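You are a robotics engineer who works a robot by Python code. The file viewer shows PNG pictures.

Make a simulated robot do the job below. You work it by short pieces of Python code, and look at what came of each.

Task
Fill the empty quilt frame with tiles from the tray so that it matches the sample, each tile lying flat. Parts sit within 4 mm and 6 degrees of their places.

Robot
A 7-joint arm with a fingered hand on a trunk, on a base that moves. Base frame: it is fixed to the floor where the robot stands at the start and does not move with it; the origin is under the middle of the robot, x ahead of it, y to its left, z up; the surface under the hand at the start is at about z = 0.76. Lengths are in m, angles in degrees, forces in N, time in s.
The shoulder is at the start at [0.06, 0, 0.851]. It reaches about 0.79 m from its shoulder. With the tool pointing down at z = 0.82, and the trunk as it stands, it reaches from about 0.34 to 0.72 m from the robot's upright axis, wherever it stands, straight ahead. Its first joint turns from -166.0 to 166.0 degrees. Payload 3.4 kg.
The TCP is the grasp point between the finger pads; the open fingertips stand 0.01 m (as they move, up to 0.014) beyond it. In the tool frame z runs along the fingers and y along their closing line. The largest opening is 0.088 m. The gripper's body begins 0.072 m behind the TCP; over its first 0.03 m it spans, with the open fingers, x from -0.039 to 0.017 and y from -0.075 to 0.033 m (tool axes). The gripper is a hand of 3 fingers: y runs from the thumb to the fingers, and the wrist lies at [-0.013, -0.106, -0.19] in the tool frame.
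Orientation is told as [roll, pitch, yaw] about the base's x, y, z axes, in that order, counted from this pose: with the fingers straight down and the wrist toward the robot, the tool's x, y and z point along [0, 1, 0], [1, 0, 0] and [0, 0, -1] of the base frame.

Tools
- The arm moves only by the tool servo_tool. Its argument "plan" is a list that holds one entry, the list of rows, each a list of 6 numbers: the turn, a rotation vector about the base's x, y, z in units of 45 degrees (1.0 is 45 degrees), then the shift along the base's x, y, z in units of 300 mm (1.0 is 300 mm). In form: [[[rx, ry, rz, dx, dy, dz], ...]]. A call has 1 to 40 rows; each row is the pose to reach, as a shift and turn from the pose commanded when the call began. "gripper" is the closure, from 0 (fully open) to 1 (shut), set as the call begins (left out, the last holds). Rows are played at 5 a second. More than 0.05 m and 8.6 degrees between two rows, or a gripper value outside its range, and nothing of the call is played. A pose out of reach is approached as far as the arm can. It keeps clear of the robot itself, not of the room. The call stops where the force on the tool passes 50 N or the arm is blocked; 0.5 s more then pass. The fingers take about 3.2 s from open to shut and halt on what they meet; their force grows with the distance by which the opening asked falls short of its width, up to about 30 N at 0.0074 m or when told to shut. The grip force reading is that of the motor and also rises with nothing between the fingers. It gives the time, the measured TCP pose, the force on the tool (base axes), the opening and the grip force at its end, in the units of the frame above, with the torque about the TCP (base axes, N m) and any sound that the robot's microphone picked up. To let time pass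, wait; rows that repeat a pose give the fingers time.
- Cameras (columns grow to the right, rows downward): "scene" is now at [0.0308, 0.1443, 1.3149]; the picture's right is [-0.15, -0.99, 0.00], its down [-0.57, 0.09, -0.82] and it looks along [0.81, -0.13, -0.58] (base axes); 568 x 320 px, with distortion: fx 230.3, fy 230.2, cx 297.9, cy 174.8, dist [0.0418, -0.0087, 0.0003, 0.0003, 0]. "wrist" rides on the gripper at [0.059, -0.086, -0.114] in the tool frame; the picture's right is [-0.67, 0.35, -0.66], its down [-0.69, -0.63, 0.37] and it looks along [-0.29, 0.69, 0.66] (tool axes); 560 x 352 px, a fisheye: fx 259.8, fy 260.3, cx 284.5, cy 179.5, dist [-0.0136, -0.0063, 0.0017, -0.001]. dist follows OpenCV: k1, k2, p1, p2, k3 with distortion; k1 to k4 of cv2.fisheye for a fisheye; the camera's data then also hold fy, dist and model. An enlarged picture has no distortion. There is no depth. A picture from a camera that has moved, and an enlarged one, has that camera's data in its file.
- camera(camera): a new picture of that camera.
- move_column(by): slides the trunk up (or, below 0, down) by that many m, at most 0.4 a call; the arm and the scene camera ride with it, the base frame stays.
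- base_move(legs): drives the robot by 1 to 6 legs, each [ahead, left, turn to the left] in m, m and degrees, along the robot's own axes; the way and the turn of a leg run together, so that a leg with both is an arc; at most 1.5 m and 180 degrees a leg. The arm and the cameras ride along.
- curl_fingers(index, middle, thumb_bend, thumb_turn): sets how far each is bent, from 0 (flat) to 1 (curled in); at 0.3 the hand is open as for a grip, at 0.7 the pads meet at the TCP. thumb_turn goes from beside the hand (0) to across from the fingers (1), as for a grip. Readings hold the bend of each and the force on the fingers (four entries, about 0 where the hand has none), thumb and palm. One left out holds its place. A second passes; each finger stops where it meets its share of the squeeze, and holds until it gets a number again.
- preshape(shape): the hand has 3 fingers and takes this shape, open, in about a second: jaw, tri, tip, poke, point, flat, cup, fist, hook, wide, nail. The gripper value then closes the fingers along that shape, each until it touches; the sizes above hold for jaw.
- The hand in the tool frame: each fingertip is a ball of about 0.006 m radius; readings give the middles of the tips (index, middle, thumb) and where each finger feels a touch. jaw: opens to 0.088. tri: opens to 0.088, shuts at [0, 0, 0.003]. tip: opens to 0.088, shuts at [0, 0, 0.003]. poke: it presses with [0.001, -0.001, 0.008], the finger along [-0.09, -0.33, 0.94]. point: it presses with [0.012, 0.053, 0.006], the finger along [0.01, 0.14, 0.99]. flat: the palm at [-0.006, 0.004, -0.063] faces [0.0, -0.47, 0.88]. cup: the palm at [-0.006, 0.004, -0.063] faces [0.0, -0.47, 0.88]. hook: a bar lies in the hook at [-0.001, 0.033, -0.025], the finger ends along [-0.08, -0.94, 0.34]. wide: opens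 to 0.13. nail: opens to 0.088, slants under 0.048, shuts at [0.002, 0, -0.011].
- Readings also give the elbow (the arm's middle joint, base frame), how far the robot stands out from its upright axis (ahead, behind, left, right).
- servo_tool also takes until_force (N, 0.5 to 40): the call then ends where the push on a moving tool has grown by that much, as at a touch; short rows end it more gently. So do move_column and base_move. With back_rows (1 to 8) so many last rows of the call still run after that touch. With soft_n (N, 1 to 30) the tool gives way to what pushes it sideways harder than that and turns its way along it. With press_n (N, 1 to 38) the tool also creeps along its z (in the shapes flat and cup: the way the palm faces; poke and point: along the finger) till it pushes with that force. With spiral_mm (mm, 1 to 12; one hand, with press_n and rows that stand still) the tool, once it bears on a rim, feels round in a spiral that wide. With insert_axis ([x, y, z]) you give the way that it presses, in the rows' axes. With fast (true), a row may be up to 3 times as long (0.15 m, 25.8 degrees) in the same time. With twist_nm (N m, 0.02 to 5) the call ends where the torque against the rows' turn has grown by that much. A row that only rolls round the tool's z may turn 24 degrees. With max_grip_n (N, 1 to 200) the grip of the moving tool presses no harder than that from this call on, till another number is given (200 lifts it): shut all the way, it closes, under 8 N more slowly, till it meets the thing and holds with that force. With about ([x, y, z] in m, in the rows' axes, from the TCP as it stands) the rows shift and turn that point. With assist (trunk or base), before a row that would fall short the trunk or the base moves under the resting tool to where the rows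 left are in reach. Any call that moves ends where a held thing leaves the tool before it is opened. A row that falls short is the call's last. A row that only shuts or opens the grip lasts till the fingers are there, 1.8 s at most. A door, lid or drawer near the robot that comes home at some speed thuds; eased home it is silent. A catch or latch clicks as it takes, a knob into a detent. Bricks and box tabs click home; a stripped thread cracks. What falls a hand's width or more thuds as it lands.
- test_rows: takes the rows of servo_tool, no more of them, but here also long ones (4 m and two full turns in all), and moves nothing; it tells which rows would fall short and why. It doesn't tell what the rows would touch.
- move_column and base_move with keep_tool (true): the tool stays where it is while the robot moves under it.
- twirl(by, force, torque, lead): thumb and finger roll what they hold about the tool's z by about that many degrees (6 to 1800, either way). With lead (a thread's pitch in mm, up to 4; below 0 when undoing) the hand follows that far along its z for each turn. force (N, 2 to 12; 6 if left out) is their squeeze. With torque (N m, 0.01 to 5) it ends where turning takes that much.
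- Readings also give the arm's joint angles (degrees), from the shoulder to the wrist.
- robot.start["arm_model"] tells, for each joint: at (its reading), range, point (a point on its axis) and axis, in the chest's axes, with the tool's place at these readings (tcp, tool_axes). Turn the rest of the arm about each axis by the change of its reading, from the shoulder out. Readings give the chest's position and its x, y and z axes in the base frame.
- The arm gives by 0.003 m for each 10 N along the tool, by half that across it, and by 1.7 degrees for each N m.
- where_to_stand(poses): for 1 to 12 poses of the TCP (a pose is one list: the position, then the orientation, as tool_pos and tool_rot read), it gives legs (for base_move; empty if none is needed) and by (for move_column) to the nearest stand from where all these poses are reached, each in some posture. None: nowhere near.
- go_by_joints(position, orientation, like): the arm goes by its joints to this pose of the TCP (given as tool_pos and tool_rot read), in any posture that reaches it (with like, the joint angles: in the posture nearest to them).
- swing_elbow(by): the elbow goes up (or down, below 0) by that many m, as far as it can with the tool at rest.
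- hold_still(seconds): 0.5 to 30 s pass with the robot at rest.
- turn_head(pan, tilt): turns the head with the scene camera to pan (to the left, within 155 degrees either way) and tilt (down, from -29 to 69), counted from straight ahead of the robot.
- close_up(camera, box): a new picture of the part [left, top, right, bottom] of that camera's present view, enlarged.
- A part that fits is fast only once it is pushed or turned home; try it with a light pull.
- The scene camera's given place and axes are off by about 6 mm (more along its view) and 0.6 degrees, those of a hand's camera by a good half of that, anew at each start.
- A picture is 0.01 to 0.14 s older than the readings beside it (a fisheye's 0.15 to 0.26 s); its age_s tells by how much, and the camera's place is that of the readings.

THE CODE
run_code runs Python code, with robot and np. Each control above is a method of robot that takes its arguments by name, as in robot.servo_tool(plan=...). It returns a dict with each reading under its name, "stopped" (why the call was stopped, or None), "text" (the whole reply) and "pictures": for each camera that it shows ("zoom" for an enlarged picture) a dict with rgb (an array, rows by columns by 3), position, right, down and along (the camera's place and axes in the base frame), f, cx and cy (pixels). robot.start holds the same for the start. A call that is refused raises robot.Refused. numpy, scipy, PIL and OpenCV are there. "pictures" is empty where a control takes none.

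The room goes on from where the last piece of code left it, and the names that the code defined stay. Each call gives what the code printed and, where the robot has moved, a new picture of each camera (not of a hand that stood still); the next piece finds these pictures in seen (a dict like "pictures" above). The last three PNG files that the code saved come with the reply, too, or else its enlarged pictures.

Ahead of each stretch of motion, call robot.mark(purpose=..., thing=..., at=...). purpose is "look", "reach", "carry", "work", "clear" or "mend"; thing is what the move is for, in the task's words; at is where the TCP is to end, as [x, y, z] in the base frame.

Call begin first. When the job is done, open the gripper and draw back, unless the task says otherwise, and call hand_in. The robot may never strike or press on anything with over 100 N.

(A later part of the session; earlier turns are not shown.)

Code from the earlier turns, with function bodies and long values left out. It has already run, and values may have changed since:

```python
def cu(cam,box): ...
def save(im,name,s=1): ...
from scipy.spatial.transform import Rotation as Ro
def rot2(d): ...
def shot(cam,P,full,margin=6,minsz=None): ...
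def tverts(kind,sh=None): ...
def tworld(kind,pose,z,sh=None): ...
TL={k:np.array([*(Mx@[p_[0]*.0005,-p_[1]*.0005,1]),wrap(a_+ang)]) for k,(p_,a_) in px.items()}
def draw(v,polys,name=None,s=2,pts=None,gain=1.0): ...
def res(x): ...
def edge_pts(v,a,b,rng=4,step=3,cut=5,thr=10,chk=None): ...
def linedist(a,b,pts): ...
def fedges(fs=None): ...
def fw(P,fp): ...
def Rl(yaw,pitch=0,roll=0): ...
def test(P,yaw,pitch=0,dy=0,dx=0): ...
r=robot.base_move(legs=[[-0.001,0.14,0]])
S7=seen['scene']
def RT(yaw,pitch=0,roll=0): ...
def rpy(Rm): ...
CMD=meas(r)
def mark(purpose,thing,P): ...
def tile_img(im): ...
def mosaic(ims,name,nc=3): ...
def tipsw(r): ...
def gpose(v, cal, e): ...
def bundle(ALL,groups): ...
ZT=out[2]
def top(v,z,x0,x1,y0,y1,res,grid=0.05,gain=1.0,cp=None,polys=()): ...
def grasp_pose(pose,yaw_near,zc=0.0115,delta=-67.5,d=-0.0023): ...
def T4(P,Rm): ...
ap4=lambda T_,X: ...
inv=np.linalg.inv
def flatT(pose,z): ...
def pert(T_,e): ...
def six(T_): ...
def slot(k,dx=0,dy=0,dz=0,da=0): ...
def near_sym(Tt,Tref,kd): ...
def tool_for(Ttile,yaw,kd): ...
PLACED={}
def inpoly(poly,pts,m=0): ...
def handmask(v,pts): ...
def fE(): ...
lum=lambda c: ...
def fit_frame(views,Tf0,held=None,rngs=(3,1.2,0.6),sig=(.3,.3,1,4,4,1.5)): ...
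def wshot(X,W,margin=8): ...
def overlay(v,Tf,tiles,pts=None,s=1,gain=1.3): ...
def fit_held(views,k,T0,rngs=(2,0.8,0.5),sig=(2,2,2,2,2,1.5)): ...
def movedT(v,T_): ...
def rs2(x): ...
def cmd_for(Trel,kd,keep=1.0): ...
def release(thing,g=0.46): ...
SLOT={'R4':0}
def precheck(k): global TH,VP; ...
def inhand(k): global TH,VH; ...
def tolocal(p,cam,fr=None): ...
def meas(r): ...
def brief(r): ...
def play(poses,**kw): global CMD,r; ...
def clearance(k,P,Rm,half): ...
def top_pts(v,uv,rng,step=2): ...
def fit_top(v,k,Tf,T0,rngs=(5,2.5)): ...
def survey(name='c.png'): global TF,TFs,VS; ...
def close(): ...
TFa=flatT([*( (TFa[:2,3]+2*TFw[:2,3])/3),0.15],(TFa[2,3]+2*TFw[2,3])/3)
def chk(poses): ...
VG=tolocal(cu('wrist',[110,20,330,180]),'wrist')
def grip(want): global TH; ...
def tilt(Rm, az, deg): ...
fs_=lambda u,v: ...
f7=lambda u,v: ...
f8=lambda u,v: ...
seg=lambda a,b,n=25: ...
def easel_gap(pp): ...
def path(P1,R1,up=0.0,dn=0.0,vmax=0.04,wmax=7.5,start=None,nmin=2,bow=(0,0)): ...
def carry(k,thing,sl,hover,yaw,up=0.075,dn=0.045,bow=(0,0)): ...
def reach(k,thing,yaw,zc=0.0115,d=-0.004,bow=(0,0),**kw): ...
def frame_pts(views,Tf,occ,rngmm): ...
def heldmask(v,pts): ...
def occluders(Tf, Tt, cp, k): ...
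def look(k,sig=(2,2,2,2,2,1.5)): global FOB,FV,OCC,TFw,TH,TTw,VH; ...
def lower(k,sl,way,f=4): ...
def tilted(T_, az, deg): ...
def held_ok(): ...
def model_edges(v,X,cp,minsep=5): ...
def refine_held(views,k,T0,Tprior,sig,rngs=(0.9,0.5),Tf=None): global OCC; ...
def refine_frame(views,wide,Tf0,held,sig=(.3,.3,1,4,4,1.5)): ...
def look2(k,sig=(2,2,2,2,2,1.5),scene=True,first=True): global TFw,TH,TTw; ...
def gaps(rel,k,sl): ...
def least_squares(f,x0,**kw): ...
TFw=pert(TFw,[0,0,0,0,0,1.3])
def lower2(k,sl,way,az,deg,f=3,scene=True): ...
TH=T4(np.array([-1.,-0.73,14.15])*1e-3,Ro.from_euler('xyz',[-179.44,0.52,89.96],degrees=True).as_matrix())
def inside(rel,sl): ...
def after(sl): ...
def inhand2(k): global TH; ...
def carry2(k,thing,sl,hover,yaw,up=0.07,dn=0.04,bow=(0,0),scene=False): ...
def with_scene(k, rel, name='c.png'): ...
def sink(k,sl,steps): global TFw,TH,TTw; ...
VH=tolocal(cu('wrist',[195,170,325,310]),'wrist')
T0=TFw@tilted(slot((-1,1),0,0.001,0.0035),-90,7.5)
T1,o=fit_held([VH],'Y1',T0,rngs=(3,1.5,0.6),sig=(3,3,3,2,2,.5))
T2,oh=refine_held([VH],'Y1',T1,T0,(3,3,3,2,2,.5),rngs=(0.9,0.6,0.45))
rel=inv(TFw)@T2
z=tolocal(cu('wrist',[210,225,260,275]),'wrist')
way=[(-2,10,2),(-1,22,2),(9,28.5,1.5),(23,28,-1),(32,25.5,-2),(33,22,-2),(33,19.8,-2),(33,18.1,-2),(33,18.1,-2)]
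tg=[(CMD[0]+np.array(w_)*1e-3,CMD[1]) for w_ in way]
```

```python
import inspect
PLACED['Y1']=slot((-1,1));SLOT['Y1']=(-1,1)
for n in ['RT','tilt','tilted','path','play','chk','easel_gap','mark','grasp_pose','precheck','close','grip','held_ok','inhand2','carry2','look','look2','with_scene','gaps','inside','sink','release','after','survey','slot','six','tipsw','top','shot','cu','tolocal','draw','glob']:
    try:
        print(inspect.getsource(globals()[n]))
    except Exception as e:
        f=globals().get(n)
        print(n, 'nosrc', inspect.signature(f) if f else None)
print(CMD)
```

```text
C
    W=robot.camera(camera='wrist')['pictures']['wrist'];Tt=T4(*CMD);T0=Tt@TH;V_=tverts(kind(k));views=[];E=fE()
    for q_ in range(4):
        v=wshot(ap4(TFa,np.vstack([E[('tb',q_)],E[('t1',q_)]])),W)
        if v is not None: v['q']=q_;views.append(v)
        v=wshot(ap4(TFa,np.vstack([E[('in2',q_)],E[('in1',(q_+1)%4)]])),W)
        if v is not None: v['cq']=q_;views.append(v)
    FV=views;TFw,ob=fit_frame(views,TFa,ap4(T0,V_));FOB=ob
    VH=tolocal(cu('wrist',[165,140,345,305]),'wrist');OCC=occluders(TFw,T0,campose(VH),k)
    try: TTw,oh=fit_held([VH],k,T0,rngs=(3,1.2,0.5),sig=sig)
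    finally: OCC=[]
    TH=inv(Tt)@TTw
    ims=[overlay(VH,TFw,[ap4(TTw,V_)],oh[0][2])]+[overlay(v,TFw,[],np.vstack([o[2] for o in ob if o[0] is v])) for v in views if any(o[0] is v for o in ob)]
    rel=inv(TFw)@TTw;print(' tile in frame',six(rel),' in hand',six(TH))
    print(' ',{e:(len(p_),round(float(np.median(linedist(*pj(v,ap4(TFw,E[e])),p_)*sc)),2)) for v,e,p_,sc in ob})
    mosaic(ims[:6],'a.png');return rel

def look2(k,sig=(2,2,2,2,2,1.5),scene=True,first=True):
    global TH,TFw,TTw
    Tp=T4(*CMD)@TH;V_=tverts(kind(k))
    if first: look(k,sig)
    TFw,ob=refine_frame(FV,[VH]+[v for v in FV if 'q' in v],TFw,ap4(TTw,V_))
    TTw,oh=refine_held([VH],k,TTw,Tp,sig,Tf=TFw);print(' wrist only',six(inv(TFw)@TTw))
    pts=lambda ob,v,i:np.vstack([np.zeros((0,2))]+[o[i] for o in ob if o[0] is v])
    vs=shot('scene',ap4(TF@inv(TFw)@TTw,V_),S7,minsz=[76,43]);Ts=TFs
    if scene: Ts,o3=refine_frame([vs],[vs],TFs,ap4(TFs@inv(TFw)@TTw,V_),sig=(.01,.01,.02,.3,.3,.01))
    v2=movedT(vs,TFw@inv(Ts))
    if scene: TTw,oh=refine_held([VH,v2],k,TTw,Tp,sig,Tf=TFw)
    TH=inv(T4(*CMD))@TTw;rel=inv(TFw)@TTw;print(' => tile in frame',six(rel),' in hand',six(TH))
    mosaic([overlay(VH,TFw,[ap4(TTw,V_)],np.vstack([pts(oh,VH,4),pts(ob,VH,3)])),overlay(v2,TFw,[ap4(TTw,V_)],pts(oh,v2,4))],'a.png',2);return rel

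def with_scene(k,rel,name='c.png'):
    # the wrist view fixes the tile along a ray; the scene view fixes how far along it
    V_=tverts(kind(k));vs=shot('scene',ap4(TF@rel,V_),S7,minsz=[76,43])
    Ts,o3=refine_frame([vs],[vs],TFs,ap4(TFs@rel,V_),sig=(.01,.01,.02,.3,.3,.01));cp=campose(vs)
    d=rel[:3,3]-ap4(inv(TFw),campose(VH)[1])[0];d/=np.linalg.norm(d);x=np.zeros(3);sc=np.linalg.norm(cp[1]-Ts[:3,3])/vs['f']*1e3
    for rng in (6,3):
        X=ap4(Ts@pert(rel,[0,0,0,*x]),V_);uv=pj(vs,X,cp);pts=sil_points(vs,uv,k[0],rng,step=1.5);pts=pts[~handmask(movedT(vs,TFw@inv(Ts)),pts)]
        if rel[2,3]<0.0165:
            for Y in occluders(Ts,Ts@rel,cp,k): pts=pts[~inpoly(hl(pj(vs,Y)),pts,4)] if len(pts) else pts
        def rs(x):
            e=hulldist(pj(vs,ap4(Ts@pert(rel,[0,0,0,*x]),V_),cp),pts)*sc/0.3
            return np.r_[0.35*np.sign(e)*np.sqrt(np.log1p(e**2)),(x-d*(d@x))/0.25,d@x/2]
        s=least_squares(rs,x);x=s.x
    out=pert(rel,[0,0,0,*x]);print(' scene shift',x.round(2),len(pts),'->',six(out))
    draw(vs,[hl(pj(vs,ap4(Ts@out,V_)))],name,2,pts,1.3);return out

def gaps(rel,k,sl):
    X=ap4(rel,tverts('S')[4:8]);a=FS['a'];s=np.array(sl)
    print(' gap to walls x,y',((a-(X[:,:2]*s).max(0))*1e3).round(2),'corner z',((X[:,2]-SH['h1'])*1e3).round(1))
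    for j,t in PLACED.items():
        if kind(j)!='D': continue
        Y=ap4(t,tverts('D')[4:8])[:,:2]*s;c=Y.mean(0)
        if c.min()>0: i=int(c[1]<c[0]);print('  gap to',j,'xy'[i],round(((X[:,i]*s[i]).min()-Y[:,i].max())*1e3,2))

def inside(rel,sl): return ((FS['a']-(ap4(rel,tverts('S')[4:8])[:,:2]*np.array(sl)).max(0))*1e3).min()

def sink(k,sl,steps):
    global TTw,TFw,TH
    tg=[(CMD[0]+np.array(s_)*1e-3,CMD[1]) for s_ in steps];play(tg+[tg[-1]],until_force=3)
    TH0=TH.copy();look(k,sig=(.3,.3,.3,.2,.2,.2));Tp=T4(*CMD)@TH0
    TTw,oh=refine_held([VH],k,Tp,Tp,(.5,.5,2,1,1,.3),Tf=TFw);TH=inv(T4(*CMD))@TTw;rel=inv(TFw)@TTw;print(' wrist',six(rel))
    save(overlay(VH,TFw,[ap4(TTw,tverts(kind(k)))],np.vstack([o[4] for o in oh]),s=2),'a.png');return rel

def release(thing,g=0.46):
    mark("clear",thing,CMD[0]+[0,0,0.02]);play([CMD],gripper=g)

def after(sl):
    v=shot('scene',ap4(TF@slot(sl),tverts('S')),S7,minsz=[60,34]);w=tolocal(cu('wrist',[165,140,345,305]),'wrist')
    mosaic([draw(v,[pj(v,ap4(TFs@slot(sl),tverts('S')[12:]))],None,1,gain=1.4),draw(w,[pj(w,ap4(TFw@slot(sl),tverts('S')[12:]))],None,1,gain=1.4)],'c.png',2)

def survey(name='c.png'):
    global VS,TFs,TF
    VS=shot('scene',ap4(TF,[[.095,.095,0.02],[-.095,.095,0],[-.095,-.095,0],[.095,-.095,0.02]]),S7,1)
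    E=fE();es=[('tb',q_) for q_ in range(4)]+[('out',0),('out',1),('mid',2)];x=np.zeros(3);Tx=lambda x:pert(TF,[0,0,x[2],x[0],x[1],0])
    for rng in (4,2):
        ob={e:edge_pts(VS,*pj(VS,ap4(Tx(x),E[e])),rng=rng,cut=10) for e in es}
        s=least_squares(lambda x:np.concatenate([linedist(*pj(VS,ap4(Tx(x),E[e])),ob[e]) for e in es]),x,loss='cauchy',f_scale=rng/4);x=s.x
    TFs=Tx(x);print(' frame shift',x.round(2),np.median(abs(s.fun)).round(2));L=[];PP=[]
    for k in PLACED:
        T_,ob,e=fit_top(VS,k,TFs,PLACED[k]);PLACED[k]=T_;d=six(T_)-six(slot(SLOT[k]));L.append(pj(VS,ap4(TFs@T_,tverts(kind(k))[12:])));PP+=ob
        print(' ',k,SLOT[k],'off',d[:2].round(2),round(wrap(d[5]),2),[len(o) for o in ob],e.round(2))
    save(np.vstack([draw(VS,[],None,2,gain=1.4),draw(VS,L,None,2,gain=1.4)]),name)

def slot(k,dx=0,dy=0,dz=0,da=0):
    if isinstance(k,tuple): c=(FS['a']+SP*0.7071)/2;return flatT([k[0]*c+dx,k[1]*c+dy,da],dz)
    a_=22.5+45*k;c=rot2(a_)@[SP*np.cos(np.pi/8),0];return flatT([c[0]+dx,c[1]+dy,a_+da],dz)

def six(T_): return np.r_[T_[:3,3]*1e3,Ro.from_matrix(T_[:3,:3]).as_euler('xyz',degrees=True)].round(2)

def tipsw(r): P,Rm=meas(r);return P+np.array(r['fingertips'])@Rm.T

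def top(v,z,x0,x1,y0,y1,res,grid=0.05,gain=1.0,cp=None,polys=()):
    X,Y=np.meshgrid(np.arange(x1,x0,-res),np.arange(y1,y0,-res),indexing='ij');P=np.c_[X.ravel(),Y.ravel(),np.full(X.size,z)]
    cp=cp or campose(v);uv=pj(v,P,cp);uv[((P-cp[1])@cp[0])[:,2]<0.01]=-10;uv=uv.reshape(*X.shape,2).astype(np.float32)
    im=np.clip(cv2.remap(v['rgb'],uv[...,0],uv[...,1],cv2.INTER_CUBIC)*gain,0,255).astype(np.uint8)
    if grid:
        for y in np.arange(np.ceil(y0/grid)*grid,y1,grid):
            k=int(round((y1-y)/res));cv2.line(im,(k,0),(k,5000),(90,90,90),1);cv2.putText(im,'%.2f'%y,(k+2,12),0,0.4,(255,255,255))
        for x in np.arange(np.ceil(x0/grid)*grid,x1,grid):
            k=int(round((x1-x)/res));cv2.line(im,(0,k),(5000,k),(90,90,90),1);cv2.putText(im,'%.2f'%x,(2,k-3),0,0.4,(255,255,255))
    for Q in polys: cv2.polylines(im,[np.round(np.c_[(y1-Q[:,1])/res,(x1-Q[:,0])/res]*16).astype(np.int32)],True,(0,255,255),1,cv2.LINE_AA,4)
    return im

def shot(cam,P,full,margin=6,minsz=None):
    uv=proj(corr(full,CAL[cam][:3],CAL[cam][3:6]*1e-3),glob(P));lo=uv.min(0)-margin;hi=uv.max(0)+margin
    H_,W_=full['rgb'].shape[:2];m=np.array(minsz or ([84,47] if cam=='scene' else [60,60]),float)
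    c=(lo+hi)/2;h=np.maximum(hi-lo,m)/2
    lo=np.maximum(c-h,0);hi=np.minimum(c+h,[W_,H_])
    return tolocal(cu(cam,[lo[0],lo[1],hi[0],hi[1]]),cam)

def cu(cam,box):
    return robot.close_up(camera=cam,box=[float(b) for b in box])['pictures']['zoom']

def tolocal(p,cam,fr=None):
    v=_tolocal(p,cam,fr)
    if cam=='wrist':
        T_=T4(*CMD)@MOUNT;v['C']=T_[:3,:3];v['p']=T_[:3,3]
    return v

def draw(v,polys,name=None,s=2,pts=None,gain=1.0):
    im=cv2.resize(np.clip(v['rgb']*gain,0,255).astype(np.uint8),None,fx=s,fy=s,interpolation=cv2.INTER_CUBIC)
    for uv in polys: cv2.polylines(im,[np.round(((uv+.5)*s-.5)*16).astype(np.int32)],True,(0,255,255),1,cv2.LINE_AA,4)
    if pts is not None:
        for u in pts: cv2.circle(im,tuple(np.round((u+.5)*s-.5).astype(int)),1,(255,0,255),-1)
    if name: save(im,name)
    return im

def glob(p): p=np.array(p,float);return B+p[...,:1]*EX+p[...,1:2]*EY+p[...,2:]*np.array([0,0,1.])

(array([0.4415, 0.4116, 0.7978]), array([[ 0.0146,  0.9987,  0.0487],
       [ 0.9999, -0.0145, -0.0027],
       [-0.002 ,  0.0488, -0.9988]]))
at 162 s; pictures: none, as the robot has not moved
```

```python
print(tipsw(r).round(4), six(TFa))
g2=TL['G2']+[-0.0016,0.0014,0];yaw=g2[2]-90;u=np.r_[rot2(yaw)@[1,0],0]
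P0,Rm0=grasp_pose(g2,-20,zc=0.012,delta=0);print(P0,yaw)
for back in (0.015,0.016):
  for t in (3,4,5):
    Rm=tilt(Rm0,yaw,t);P=P0-u*back;P[2]=ZT+0.015
    print(back,t,((P+np.array([[0.005,0.049,0.0035],[-0.009,0.05,0.0035],[0,-0.05,0.003]])@Rm.T)-[0,0,ZT]).round(4).tolist(),end=' ');chk([(CMD[0]+[0,0,0.05],CMD[1]),(P+[-0.03,0,0.03],Rm),(P+[0,0,0.015],Rm),(P,Rm)])
for d in (0.03,0.035,0.04):
    print(d,end=' ');chk([(CMD[0]+[0,0,0.05],CMD[1]),(P0-u*d,Rm0)])
v=shot('scene',np.array([[0.83,0.03,ZT],[0.83,-0.19,ZT],[0.55,0.03,ZT],[0.55,-0.19,ZT]]),S7)
save(top(v,ZT+0.016,0.54,0.85,-0.2,0.05,0.0004,gain=1.4),'a.png');after((-1,1))
```

```text
[[0.4766 0.4159 0.7958]
 [0.4783 0.4023 0.7967]
 [0.4056 0.4115 0.7931]] [469.27 318.71 776.78   0.     0.     0.15]
[ 0.7642 -0.0361  0.78  ] -22.730647280561243
0.015 3 [[0.7976, -0.0446, 0.0141], [0.7931, -0.0579, 0.0141], [0.7045, -0.011, 0.0094]] would fall short: row 3, 4 (row 3: the arm is stretched; short by 0.008 m and 0.0 degrees; no clear posture reaches the last pose from here; it does with the base 0.1 m ahead and 0.0 to the left; it does with the tool turned by [13.0, 27.0, 1.0] degrees about the base axes; with assist the robot looks for a place from which the rows are in reach)
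0.015 4 [[0.7976, -0.0446, 0.0149], [0.7931, -0.0579, 0.015], [0.7045, -0.0111, 0.0085]] would fall short: row 3 (row 3: the arm is stretched; short by 0.004 m and 0.0 degrees; no clear posture reaches the last pose from here; it does with the base 0.1 m ahead and 0.0 to the left; it does with the tool turned by [13.0, 27.0, 1.0] degrees about the base axes; with assist the robot looks for a place from which the rows are in reach)
0.015 5 [[0.7976, -0.0446, 0.0158], [0.7931, -0.0579, 0.0159], [0.7047, -0.0111, 0.0077]] every row is in reach
0.016 3 [[0.7967, -0.0442, 0.0141], [0.7922, -0.0575, 0.0141], [0.7035, -0.0106, 0.0094]] would fall short: row 3, 4 (row 3: the arm is stretched; short by 0.007 m and 0.0 degrees; no clear posture reaches the last pose from here; it does with the base 0.1 m ahead and 0.0 to the left; it does with the tool turned by [13.0, 27.0, 1.0] degrees about the base axes; with assist the robot looks for a place from which the rows are in reach)
0.016 4 [[0.7967, -0.0442, 0.0149], [0.7922, -0.0575, 0.015], [0.7036, -0.0107, 0.0085]] would fall short: row 3 (row 3: the arm is stretched; short by 0.004 m and 0.0 degrees; no clear posture reaches the last pose from here; it does with the base 0.1 m ahead and 0.0 to the left; it does with the tool turned by [13.0, 27.0, 1.0] degrees about the base axes; with assist the robot looks for a place from which the rows are in reach)
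0.016 5 [[0.7967, -0.0442, 0.0158], [0.7922, -0.0575, 0.0159], [0.7037, -0.0107, 0.0077]] every row is in reach
0.03 every row is in reach
0.035 every row is in reach
0.04 every row is in reach
at 162 s; pictures: scene, wrist, a.png, c.png
```

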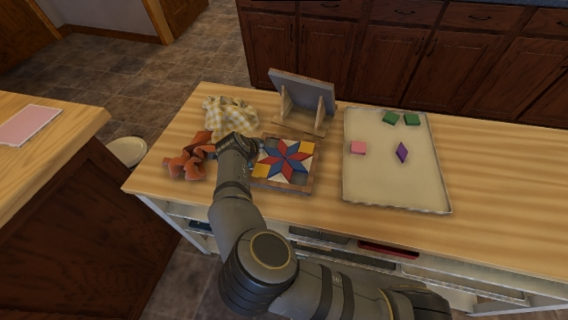

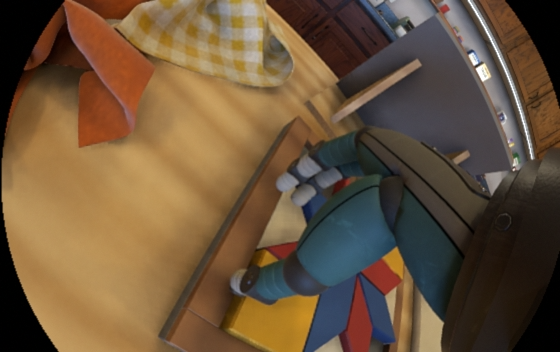

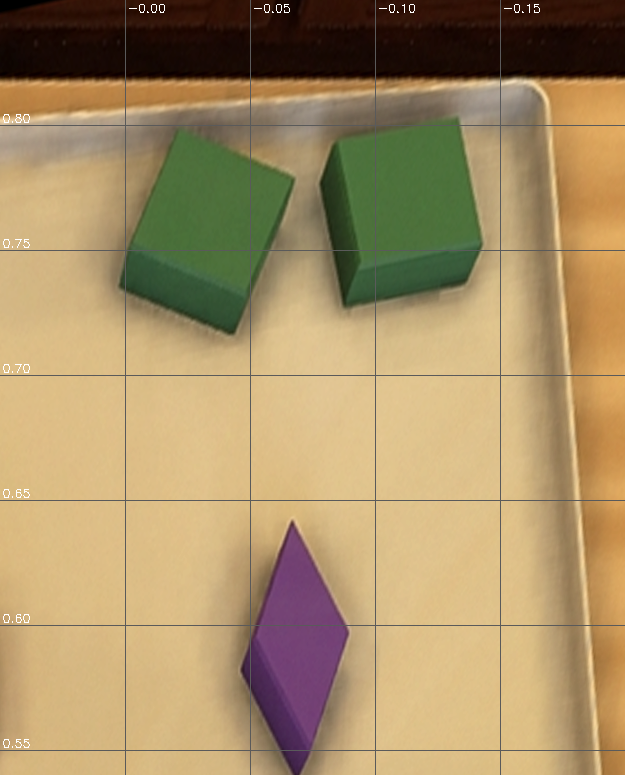

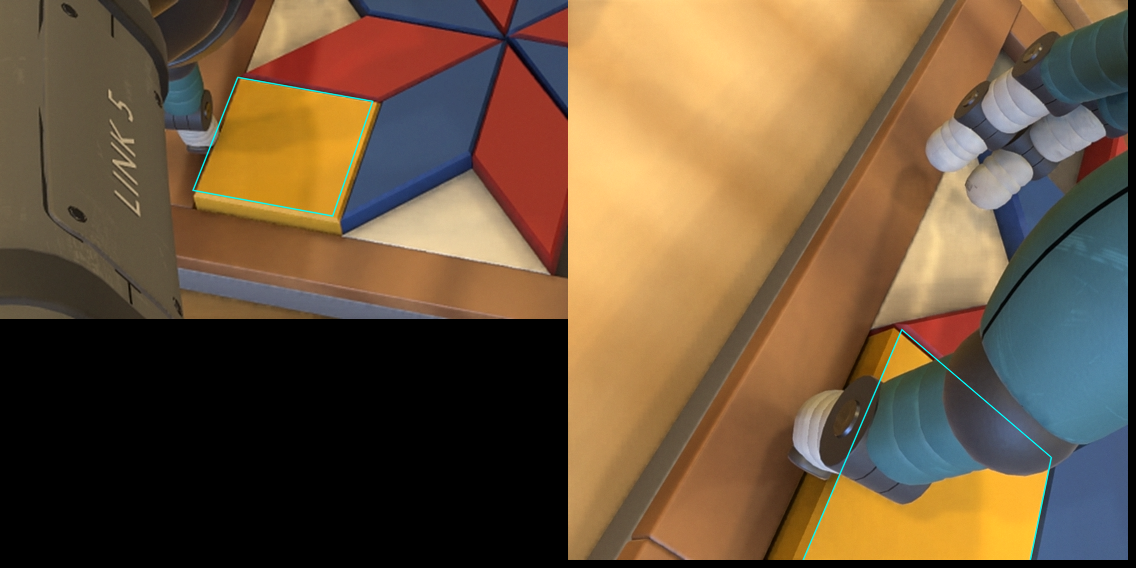

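```python
P_=CMD[0]+[0,0.004,0.025];mark("clear","yellow square tile",P_)
play([(CMD[0]+[0,0.003,0.002],CMD[1]),(CMD[0]+[0,0.004,0.012],CMD[1]),(P_,CMD[1])])
Ph=P0-u*0.016;Ph[2]=ZT+0.0145;Rh=tilt(Rm0,yaw,5)
pp=path(Ph+[0,0,0.013],tilt(Rm0,yaw,5.5),up=0.04,dn=0.02,bow=(-0.04,-0.045));pp.append(pp[-1]);g=easel_gap(pp);print(g,len(pp))
for p_,R_ in pp: print(p_.round(3),end='')
if g>0.025 and chk(pp):
    mark("reach","green square tile",Ph);play(pp,gripper=0.0)
    print(tipsw(r).round(4));survey()
```

```text
t 162.6 stop None P [442.2 414.6 823.2] rpy [ 0.2 -2.7 -1.1] err [ 0.7 -1.1  0.4] [ 0.31  0.1  -0.27] F [0.3 0.7 0.6] w 0.0595 gf 0.1 [0.0, 0.1, 0.1, 0.0, 0.1, 0.1] 
  tips [[0.0048, 0.0349, 0.0037], [-0.0088, 0.0368, 0.0029], [-0.0007, -0.0361, 0.0029]] q [-94.7, 62.5, -65.5, 78.4, 30.0, 41.4, 43.2] trunk [-0.439, 0.151] {"joints allow a turn about the tool's z of": [50.0, -130.0]}
0.059 18
[0.443 0.41  0.834][0.449 0.386 0.84 ][0.46  0.349 0.842][0.472 0.312 0.842][0.486 0.275 0.841][0.502 0.24  0.839][0.52  0.205 0.837][0.54  0.172 0.834][0.561 0.14  0.831][0.585 0.109 0.828][0.61  0.08  0.824][0.638 0.052 0.82 ][0.667 0.027 0.816][0.697 0.003 0.81 ][ 0.725 -0.015  0.805][ 0.743 -0.026  0.8  ][ 0.749 -0.03   0.792][ 0.749 -0.03   0.792]every row is in reach
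t 166.5 stop None P [751.3 -33.  792.7] rpy [  0.2  -5.3 -22.5] err [ 1.8 -3.1  0.2] [0.2  0.2  0.23] F [0.  0.5 0.9] w 0.0828 gf 0.1 [0.1, 0.1, 0.0, 0.0, 0.0, 0.1] 
  tips [[0.0055, 0.0493, 0.003], [-0.0096, 0.0505, 0.0035], [-0.0001, -0.0504, 0.0009]] q [-9.5, 81.7, -51.1, 21.9, 36.5, 43.9, 21.6] trunk [-0.439, 0.151] {"joints allow a turn about the tool's z of": [0.0, -30.0]}
[[ 0.7971 -0.0439  0.7942]
 [ 0.7924 -0.0583  0.7938]
 [ 0.7032 -0.0106  0.7867]]
 frame shift [-0.01  0.05 -0.02] 0.12
  R4 0 off [-0.62  0.35] -0.01 [20, 21, 20, 20] 0.1
  B3 7 off [-1.74  1.35] -0.28 [24, 21, 25, 20] 0.06
  R1 6 off [-0.65  0.37] -1.36 [26, 25, 26, 25] 0.15
  B2 5 off [0.46 1.09] -0.54 [24, 26, 23, 27] 0.08
  R3 4 off [-0.98 -0.15] 0.37 [23, 23, 22, 24] 0.23
  B1 3 off [ 0.19 -0.53] -0.21 [27, 22, 26, 23] 0.04
  R2 2 off [-0.84 -0.43] -0.68 [26, 26, 26, 26] 0.07
  B4 1 off [-0.83 -1.17] -0.49 [21, 26, 21, 25] 0.07
  Y2 (1, -1) off [-1.19  0.14] -1.21 [20, 26, 20, 25] 0.21
  Y1 (-1, 1) off [-0.15 -1.26] 0.05 [24, 28, 24, 27] 0.27
at 166 s; pictures: scene, wrist, c.png
```

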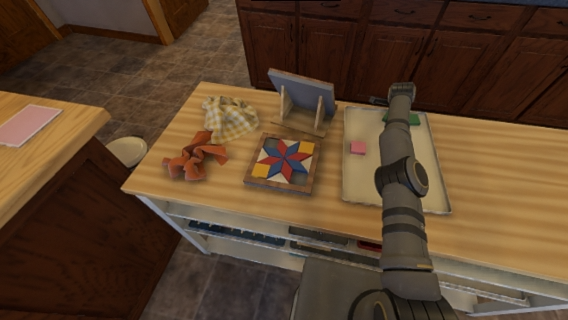

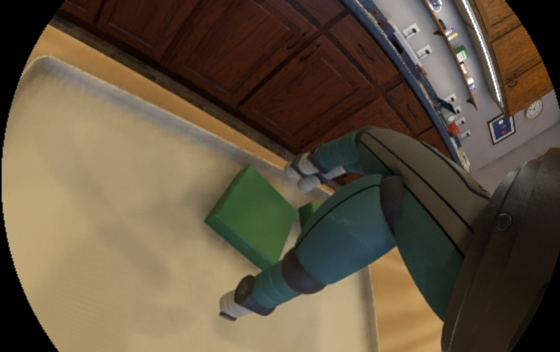

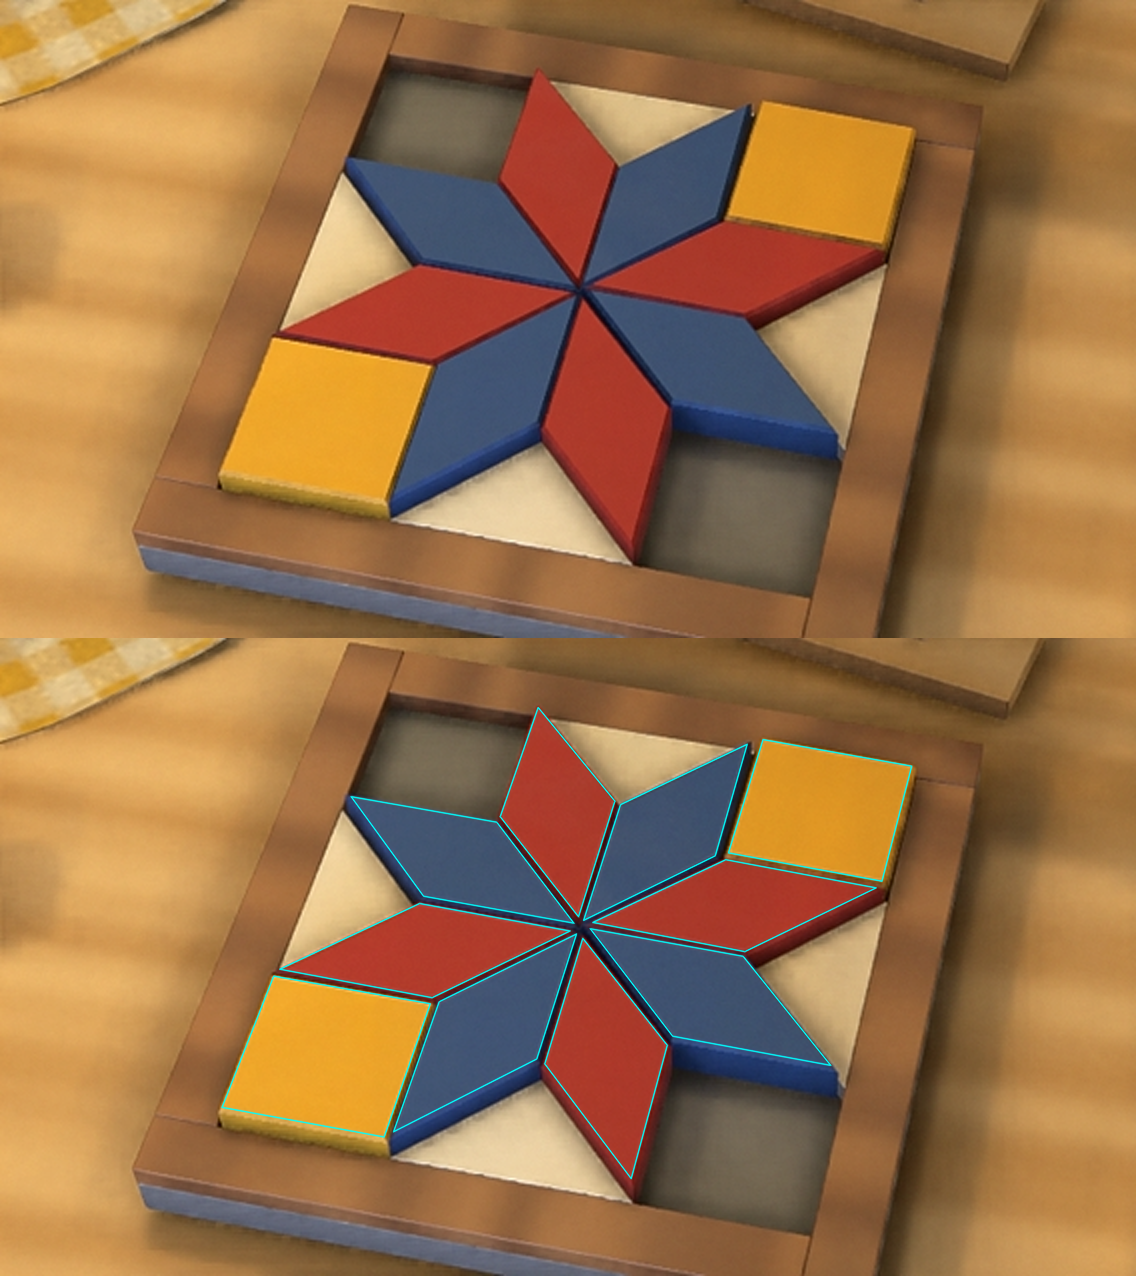

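```python
precheck('G2'); print(six(T4(*CMD)@TH))
Tt_=T4(*CMD)@TH;print((ap4(inv(Tt_),tipsw(r))*1e3).round(1))
```

```text
seen [-0.4   2.6  -0.18 -1.76] med 0.06 137 in hand [   3.87   13.27   30.67 -174.5    -0.02    0.18]
[765.83 -32.54 763.21   0.     0.    67.09]
[[  1.7 -33.2  31. ]
 [-13.4 -34.5  30.6]
 [ -4.2  66.2  23.5]]
at 166 s; pictures: b.png
```

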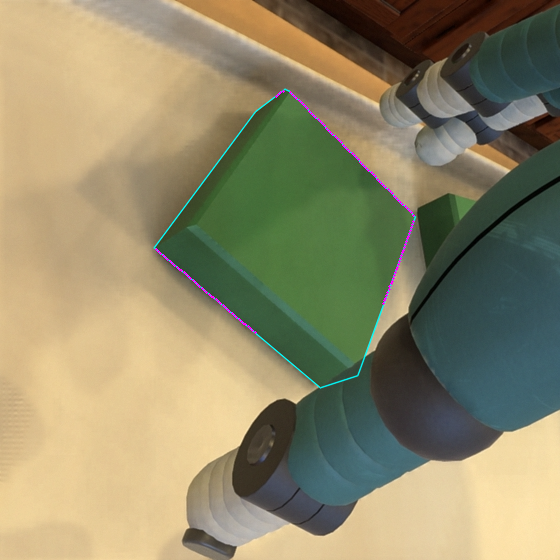

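```python
ux=Tt_[:3,0];Pa=CMD[0]+ux*0.005;z0=CMD[0][2]
def hk(back,dz,t): return (Pa-u*back+[0,0,dz],tilt(Rm0,yaw,t))
pp=[hk(0,-0.005,5.2),hk(0,-0.012,4.7),hk(0.001,-0.015,3.6),hk(0.006,-0.016,2.6),hk(0.014,-0.0165,2),hk(0.023,-0.0165,1.5),hk(0.031,-0.0165,1.2),hk(0.035,-0.0165,1),hk(0.035,-0.0165,1)]
if chk(pp):
    mark("work","green square tile",pp[-1][0]);play(pp,until_force=6)
    TL['G2']=np.r_[Tt_[:2,3]-u[:2]*0.0325,67.0];precheck('G2');print(six(T4(*CMD)@TH))
```

```text
would fall short: row 2, 3, 4 (row 2: the arm is stretched; short by 0.007 m and 1.0 degrees; another posture of the arm reaches the last pose; with assist the robot looks for a place from which the rows are in reach)
at 166 s; pictures: scene, wrist
```

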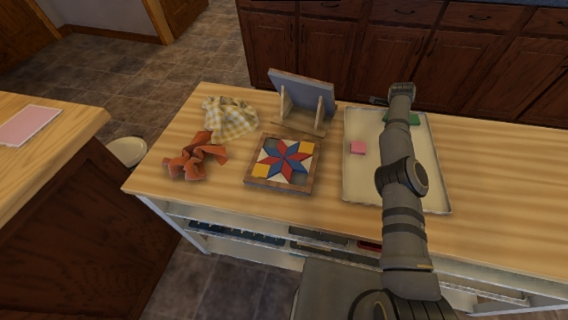

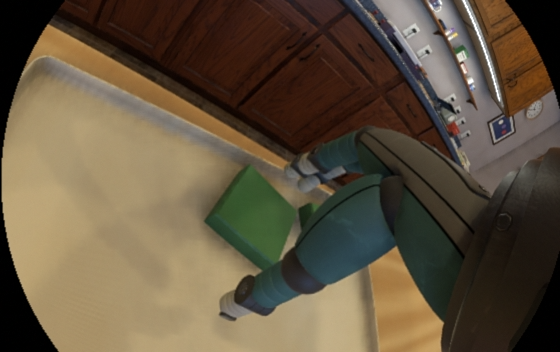

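```python
def hk(back,dz,t,s=0): return (Pa-u*back+[0,0,dz],tilt(tilt(Rm0,yaw,t),yaw+90,s))
pp=[hk(0,-0.005,5.5,2),hk(0,-0.011,5.3,3),hk(0.001,-0.0142,5,3),hk(0.006,-0.0152,3.8,2.5),hk(0.014,-0.016,2.5,1.5),hk(0.023,-0.0165,1.5,.5),hk(0.031,-0.0165,1.2),hk(0.035,-0.0165,1),hk(0.035,-0.0165,1)]
if chk(pp):
    mark("work","green square tile",pp[-1][0]);play(pp,until_force=6)
    TL['G2']=np.r_[Tt_[:2,3]-u[:2]*0.0325,67.0];precheck('G2');print(six(T4(*CMD)@TH))
```

```text
every row is in reach
t 169.0 stop None P [720.4 -13.6 776.3] rpy [  0.1  -1.2 -22.8] err [ 1.3 -1.8  0.3] [ 0.1  -0.2  -0.07] F [-1.  -0.8 -0.3] w 0.0827 gf 0.0 [0.1, 0.0, 0.0, 0.1, 0.0, 0.0] 
  tips [[0.0055, 0.0493, 0.003], [-0.0096, 0.0505, 0.0035], [-0.0001, -0.0504, 0.0009]] q [-18.9, 74.0, -47.8, 42.9, 37.3, 38.9, 15.8] trunk [-0.439, 0.151] {"joints allow a turn about the tool's z of": [20.0, -50.0]}
 seen [-3.22 -4.19  8.74 -0.51] med 0.05 146 in hand [  -6.23   17.08   11.81 -179.01    0.15   -8.47]
[732.63 -24.17 764.45   0.     0.    75.74]
at 169 s; pictures: scene, wrist, b.png
```

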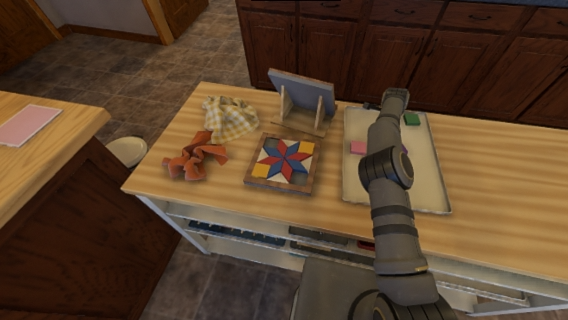

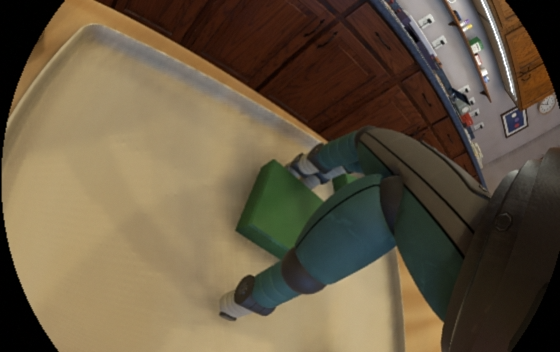

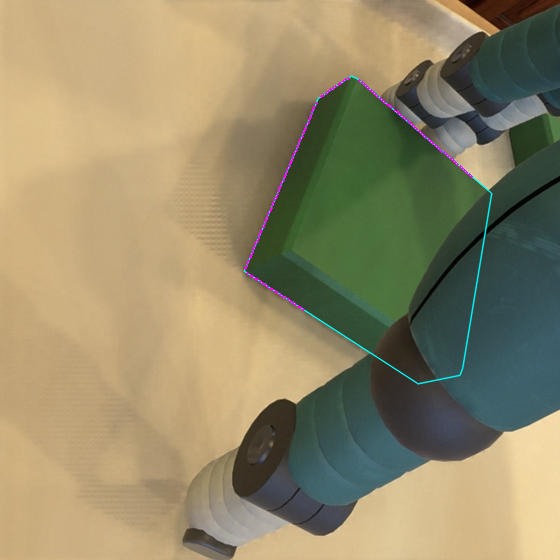

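```python
Tt_=T4(*CMD)@TH;TL['G2']=np.r_[Tt_[:2,3],six(Tt_)[5]]
yaw=TL['G2'][2]-90;Rg=tilt(RT(yaw),yaw,1);Pg=Tt_[:3,3]-Rg@np.array([-0.001,-0.0005,0.0148])
pp=[(CMD[0]+(Pg-CMD[0])*s,Ro.from_rotvec(Ro.from_matrix(Rg@CMD[1].T).as_rotvec()*w).as_matrix()@CMD[1]) for s,w in ((0.45,0.3),(0.85,0.75),(1,1),(1,1))]
if chk(pp):
    mark("reach","green square tile",Pg);play(pp,gripper=0.27);precheck('G2');print(six(T4(*CMD)@TH))
```

```text
every row is in reach
t 171.0 stop None P [735.6 -24.2 780.3] rpy [ -0.1  -1.1 -14.4] err [ 2.4 -1.   1. ] [-0.1  -0.1  -0.14] F [-0.3  0.4  0.4] w 0.0638 gf 0.1 [0.0, 0.1, 0.0, 0.0, 0.0, 0.0] 
  tips [[0.0055, 0.0383, 0.0039], [-0.0087, 0.0383, 0.0032], [0.0001, -0.0388, 0.0023]] q [-11.1, 76.4, -42.4, 32.9, 38.7, 40.9, 5.1] trunk [-0.439, 0.151] {"joints allow a turn about the tool's z of": [10.0, -20.0]}
 seen [-1.24 -0.14 -0.16 -0.48] med 0.05 152 in hand [  -1.44   -1.67   14.74 -179.     -0.      0.16]
[731.39 -24.31 764.49   0.     0.    75.58]
at 171 s; pictures: scene, wrist, b.png
```

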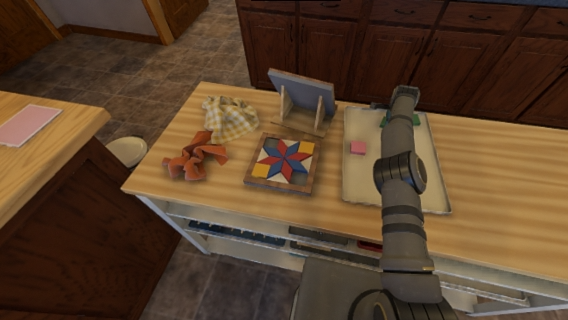

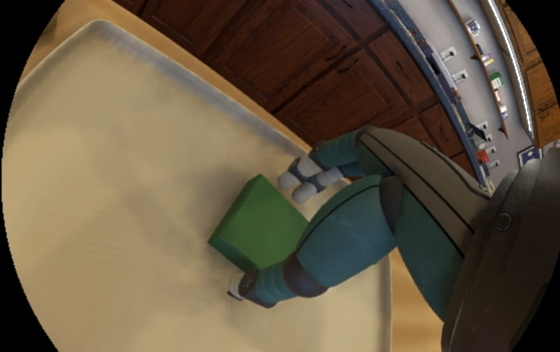

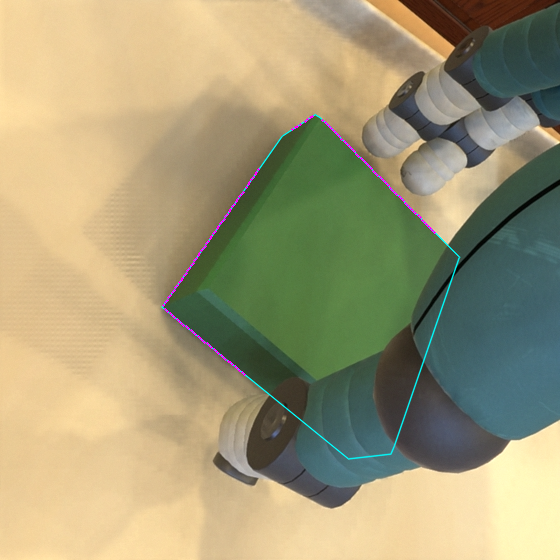

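```python
close();print(held_ok());inhand2('G2')
gaps(slot((-1,-1)),'G2',(-1,-1)); gaps(slot((1,1)),'G1',(1,1))
```

```text
t 172.5 stop None P [735.4 -24.4 780.2] rpy [ -0.1  -1.1 -14.4] err [ 2.3 -1.1  0.9] [-0.1  -0.1  -0.14] F [ 1.2 -0.8 -0.6] w 0.0466 gf 7.9 [4.4, 2.8, 0.0, 0.0, 7.2, 0.1] 
  tips [[0.005, 0.0301, 0.0029], [-0.0084, 0.0297, 0.0029], [-0.0002, -0.029, 0.0032]] q [-11.1, 76.3, -42.4, 33.0, 38.6, 41.0, 5.1] trunk [-0.439, 0.151] {'mean force': [0.19, -0.05, 0.21], 'touch': [[0.0049, 0.0262, 0.0029], [-0.0096, 0.0259, 0.0033], [-0.0008, -0.0248, 0.0027]], "joints allow a turn about the tool's z of": [10.0, -20.0]}
True
 held [ 0.15 -0.12 -0.72  1.12 -0.56  0.4 ] sd [0.14 0.94 0.24 0.54 0.31 0.73] [(151, 0.01)]
 in hand [  -1.71   -0.43   14.36 -179.08    0.16    0.88]
 refined [-0.04 -0.09  0.01  0.05 -0.01 -0.06] sd [0.08 0.1  0.05 0.09 0.06 0.12] [('w', 4, 33, 0.0), ('w', 8, 22, -0.05), ('w', 12, 19, 0.04), ('w', 14, 52, 0.0), ('w', 7, 64, 0.0), ('w', 11, 53, -0.03), ('w', 15, 33, 0.03)]
 in hand+ [  -1.71   -0.39   14.42 -179.17    0.15    0.86]
 gap to walls x,y [0.57 0.57] corner z [0. 0. 0. 0.]
  gap to B2 x 1.18
  gap to R3 y 0.7
 gap to walls x,y [0.57 0.57] corner z [0. 0. 0. 0.]
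  gap to R4 y 0.78
  gap to B4 x 1.59
at 173 s; pictures: scene, wrist, b.png
```

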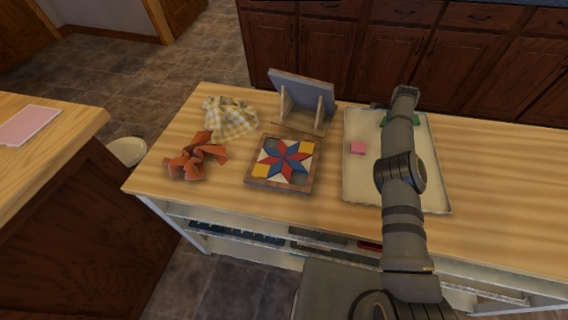

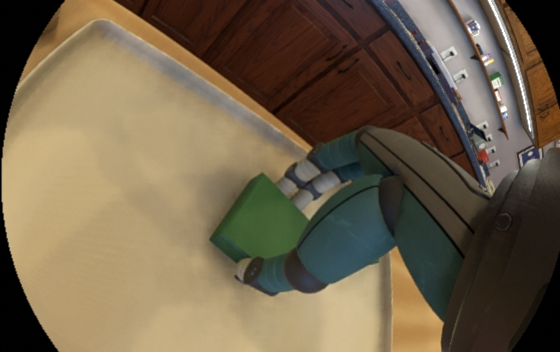

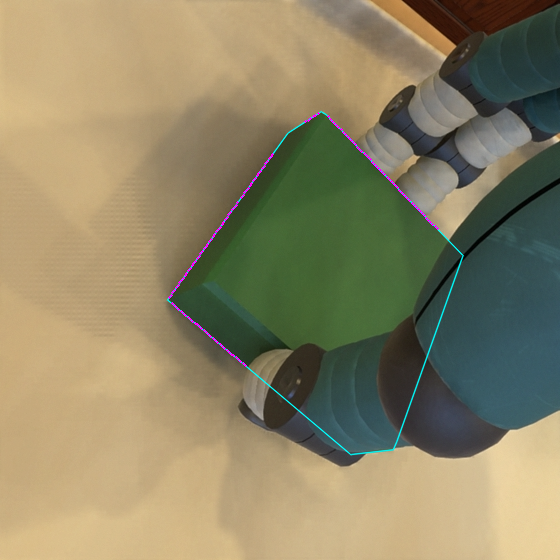

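```python
sl=(-1,-1);hov=tilted(slot(sl,0.0004,0.0003,dz=0.0205),180,3)
rel=carry2('G2',"green square tile",sl,hov,0,up=0.06,dn=0.04,bow=(-0.02,-0.01))
```

```text
easel gap 0.086
every row is in reach
t 176.9 stop None P [407.  256.7 812.5] rpy [-0.1 -3.7  1. ] err [ 1.1 -0.4  0.8] [ 0.1   0.12 -0.01] F [ 0.  -0.1 -0.1] w 0.0467 gf 8.3 [4.6, 2.9, 0.0, 0.0, 7.6, 0.1] 
  tips [[0.005, 0.0301, 0.0029], [-0.0084, 0.0297, 0.0029], [-0.0002, -0.029, 0.0032]] q [-110.2, 40.9, -73.0, 123.2, 32.2, 15.1, 22.3] trunk [-0.439, 0.151] {'touch': [[0.005, 0.0258, 0.0034], [-0.0086, 0.0261, 0.0039], [-0.0002, -0.025, 0.0025]], "joints allow a turn about the tool's z of": [10.0, -20.0]}
 frame wrist [-0.47 -0.48 -0.27  2.87  1.41 -1.15] sd [0.07 0.12 0.09 0.27 0.29 0.33] n 130 med 0.035
 held [ 1.11 -0.37  0.24 -0.32  0.3   0.45] sd [0.21 0.72 0.18 0.5  0.13 0.54] [(138, 0.011)]
 tile in frame [-65.71 -64.69  22.12  -2.9   -1.59  90.5 ]  in hand [  -1.4    -0.67   13.95 -179.55    1.27    0.69]
  {('tb', 0): (24, -0.04), ('tb', 1): (28, 0.02), ('tb', 2): (33, 0.02), ('in2', 0): (20, 0.06), ('in1', 1): (15, -0.03), ('in2', 2): (10, -0.54)}
 frame+ wrist [ 0.31 -0.26 -0.35  0.24 -0.13 -0.37] sd [0.04 0.03 0.02 0.06 0.02 0.06] 773 0.138
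 refined [ 0.96 -0.56  0.22 -0.18  0.26  0.32] sd [0.08 0.09 0.05 0.1  0.04 0.11] [('w', 4, 34, 0.01), ('w', 8, 22, -0.05), ('w', 12, 18, 0.05), ('w', 14, 51, 0.01), ('w', 7, 64, 0.02), ('w', 11, 66, -0.03), ('w', 15, 63, 0.02)]
 wrist only [-65.32 -64.9   23.    -2.83  -1.14  90.83]
 => tile in frame [-65.32 -64.9   23.    -2.83  -1.14  90.83]  in hand [  -1.44   -0.54   14.09 -179.74    1.12    0.7 ]
 gap to walls x,y [-1.75 -1.28] corner z [22.2 21.2 23.7 24.8]
  gap to B2 x 2.83
  gap to R3 y 1.88
at 177 s; pictures: scene, wrist, a.png
```

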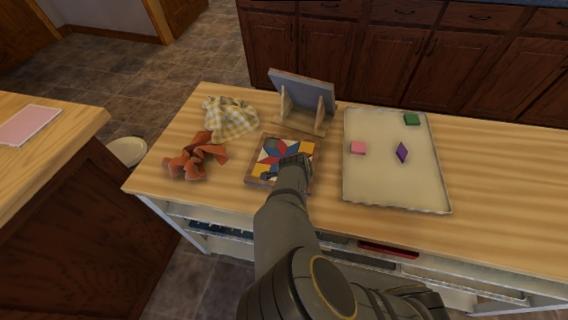

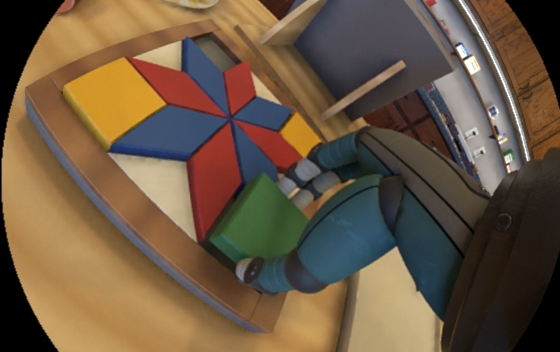

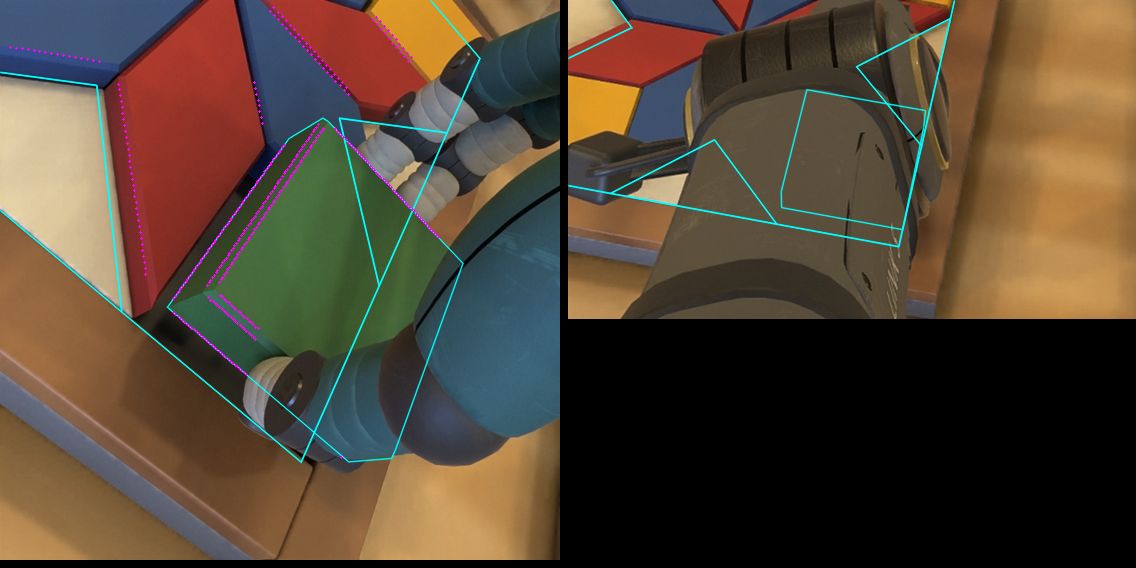

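```python
Rc=Ro.from_rotvec([0,0,-0.65],degrees=True).as_matrix()@CMD[1];P_=CMD[0].copy()
play([(P_+[0.002,0.0014,-0.002],Rc),(P_+[0.0025,0.0017,-0.0055],Rc),(P_+[0.0025,0.0017,-0.0055],Rc)],until_force=3)
rel=look2('G2',sig=(.5,.5,1,.5,.5,.3),scene=False);gaps(rel,'G2',sl)
```

```text
t 177.8 stop None P [409.1 257.1 806.2] rpy [-0.2 -3.8  0.4] err [ 0.8 -1.8  0. ] [0.   0.02 0.04] F [ 0.2 -0.6 -0.8] w 0.0467 gf 7.9 [4.6, 2.7, 0.0, 0.0, 7.5, 0.0] 
  tips [[0.005, 0.0301, 0.0029], [-0.0084, 0.0297, 0.0029], [0.0013, -0.0294, 0.0034]] q [-108.9, 42.0, -71.6, 122.5, 32.7, 14.9, 22.8] trunk [-0.439, 0.151] {'touch': [[0.0048, 0.0267, 0.003], [-0.0092, 0.0258, 0.0026], [0.0009, -0.0244, 0.0034]], "joints allow a turn about the tool's z of": [160.0, -20.0]}
 frame wrist [-0.49 -0.54 -0.56  1.99  2.22 -2.19] sd [0.06 0.1  0.07 0.22 0.24 0.27] n 136 med 0.039
 held [ 0.38  0.33 -1.32  0.05  0.26 -0.15] sd [0.17 0.19 0.12 0.12 0.06 0.13] [(102, 0.013)]
 tile in frame [-61.86 -63.87  17.39  -2.68  -1.81  88.8 ]  in hand [  -1.18   -0.5    14.25 -179.4     1.4     2.05]
  {('tb', 0): (24, -0.04), ('tb', 1): (27, 0.0), ('tb', 2): (32, 0.03), ('in2', 0): (21, 0.06), ('in1', 1): (15, -0.01), ('in2', 2): (17, -0.42)}
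 frame+ wrist [ 0.22 -0.17 -0.36  0.36 -0.12 -0.38] sd [0.05 0.03 0.03 0.06 0.02 0.06] 698 0.123
 refined [ 0.03  0.17 -1.8   0.    0.44 -0.13] sd [0.09 0.08 0.05 0.09 0.04 0.1 ] [('w', 4, 38, 0.01), ('w', 8, 24, -0.04), ('w', 12, 21, 0.05), ('w', 14, 51, 0.0), ('w', 7, 63, 0.02), ('w', 11, 65, -0.02), ('w', 15, 62, 0.02)]
 wrist only [-61.81 -63.9   18.23  -2.67  -1.23  88.67]
 => tile in frame [-61.81 -63.9   18.23  -2.67  -1.23  88.67]  in hand [  -1.     -0.54   14.23 -179.56    1.02    2.51]
 gap to walls x,y [ 1.54 -0.55] corner z [17.6 16.5 18.9 20. ]
  gap to B2 x -0.9
  gap to R3 y 0.62
at 178 s; pictures: scene, wrist, a.png
```

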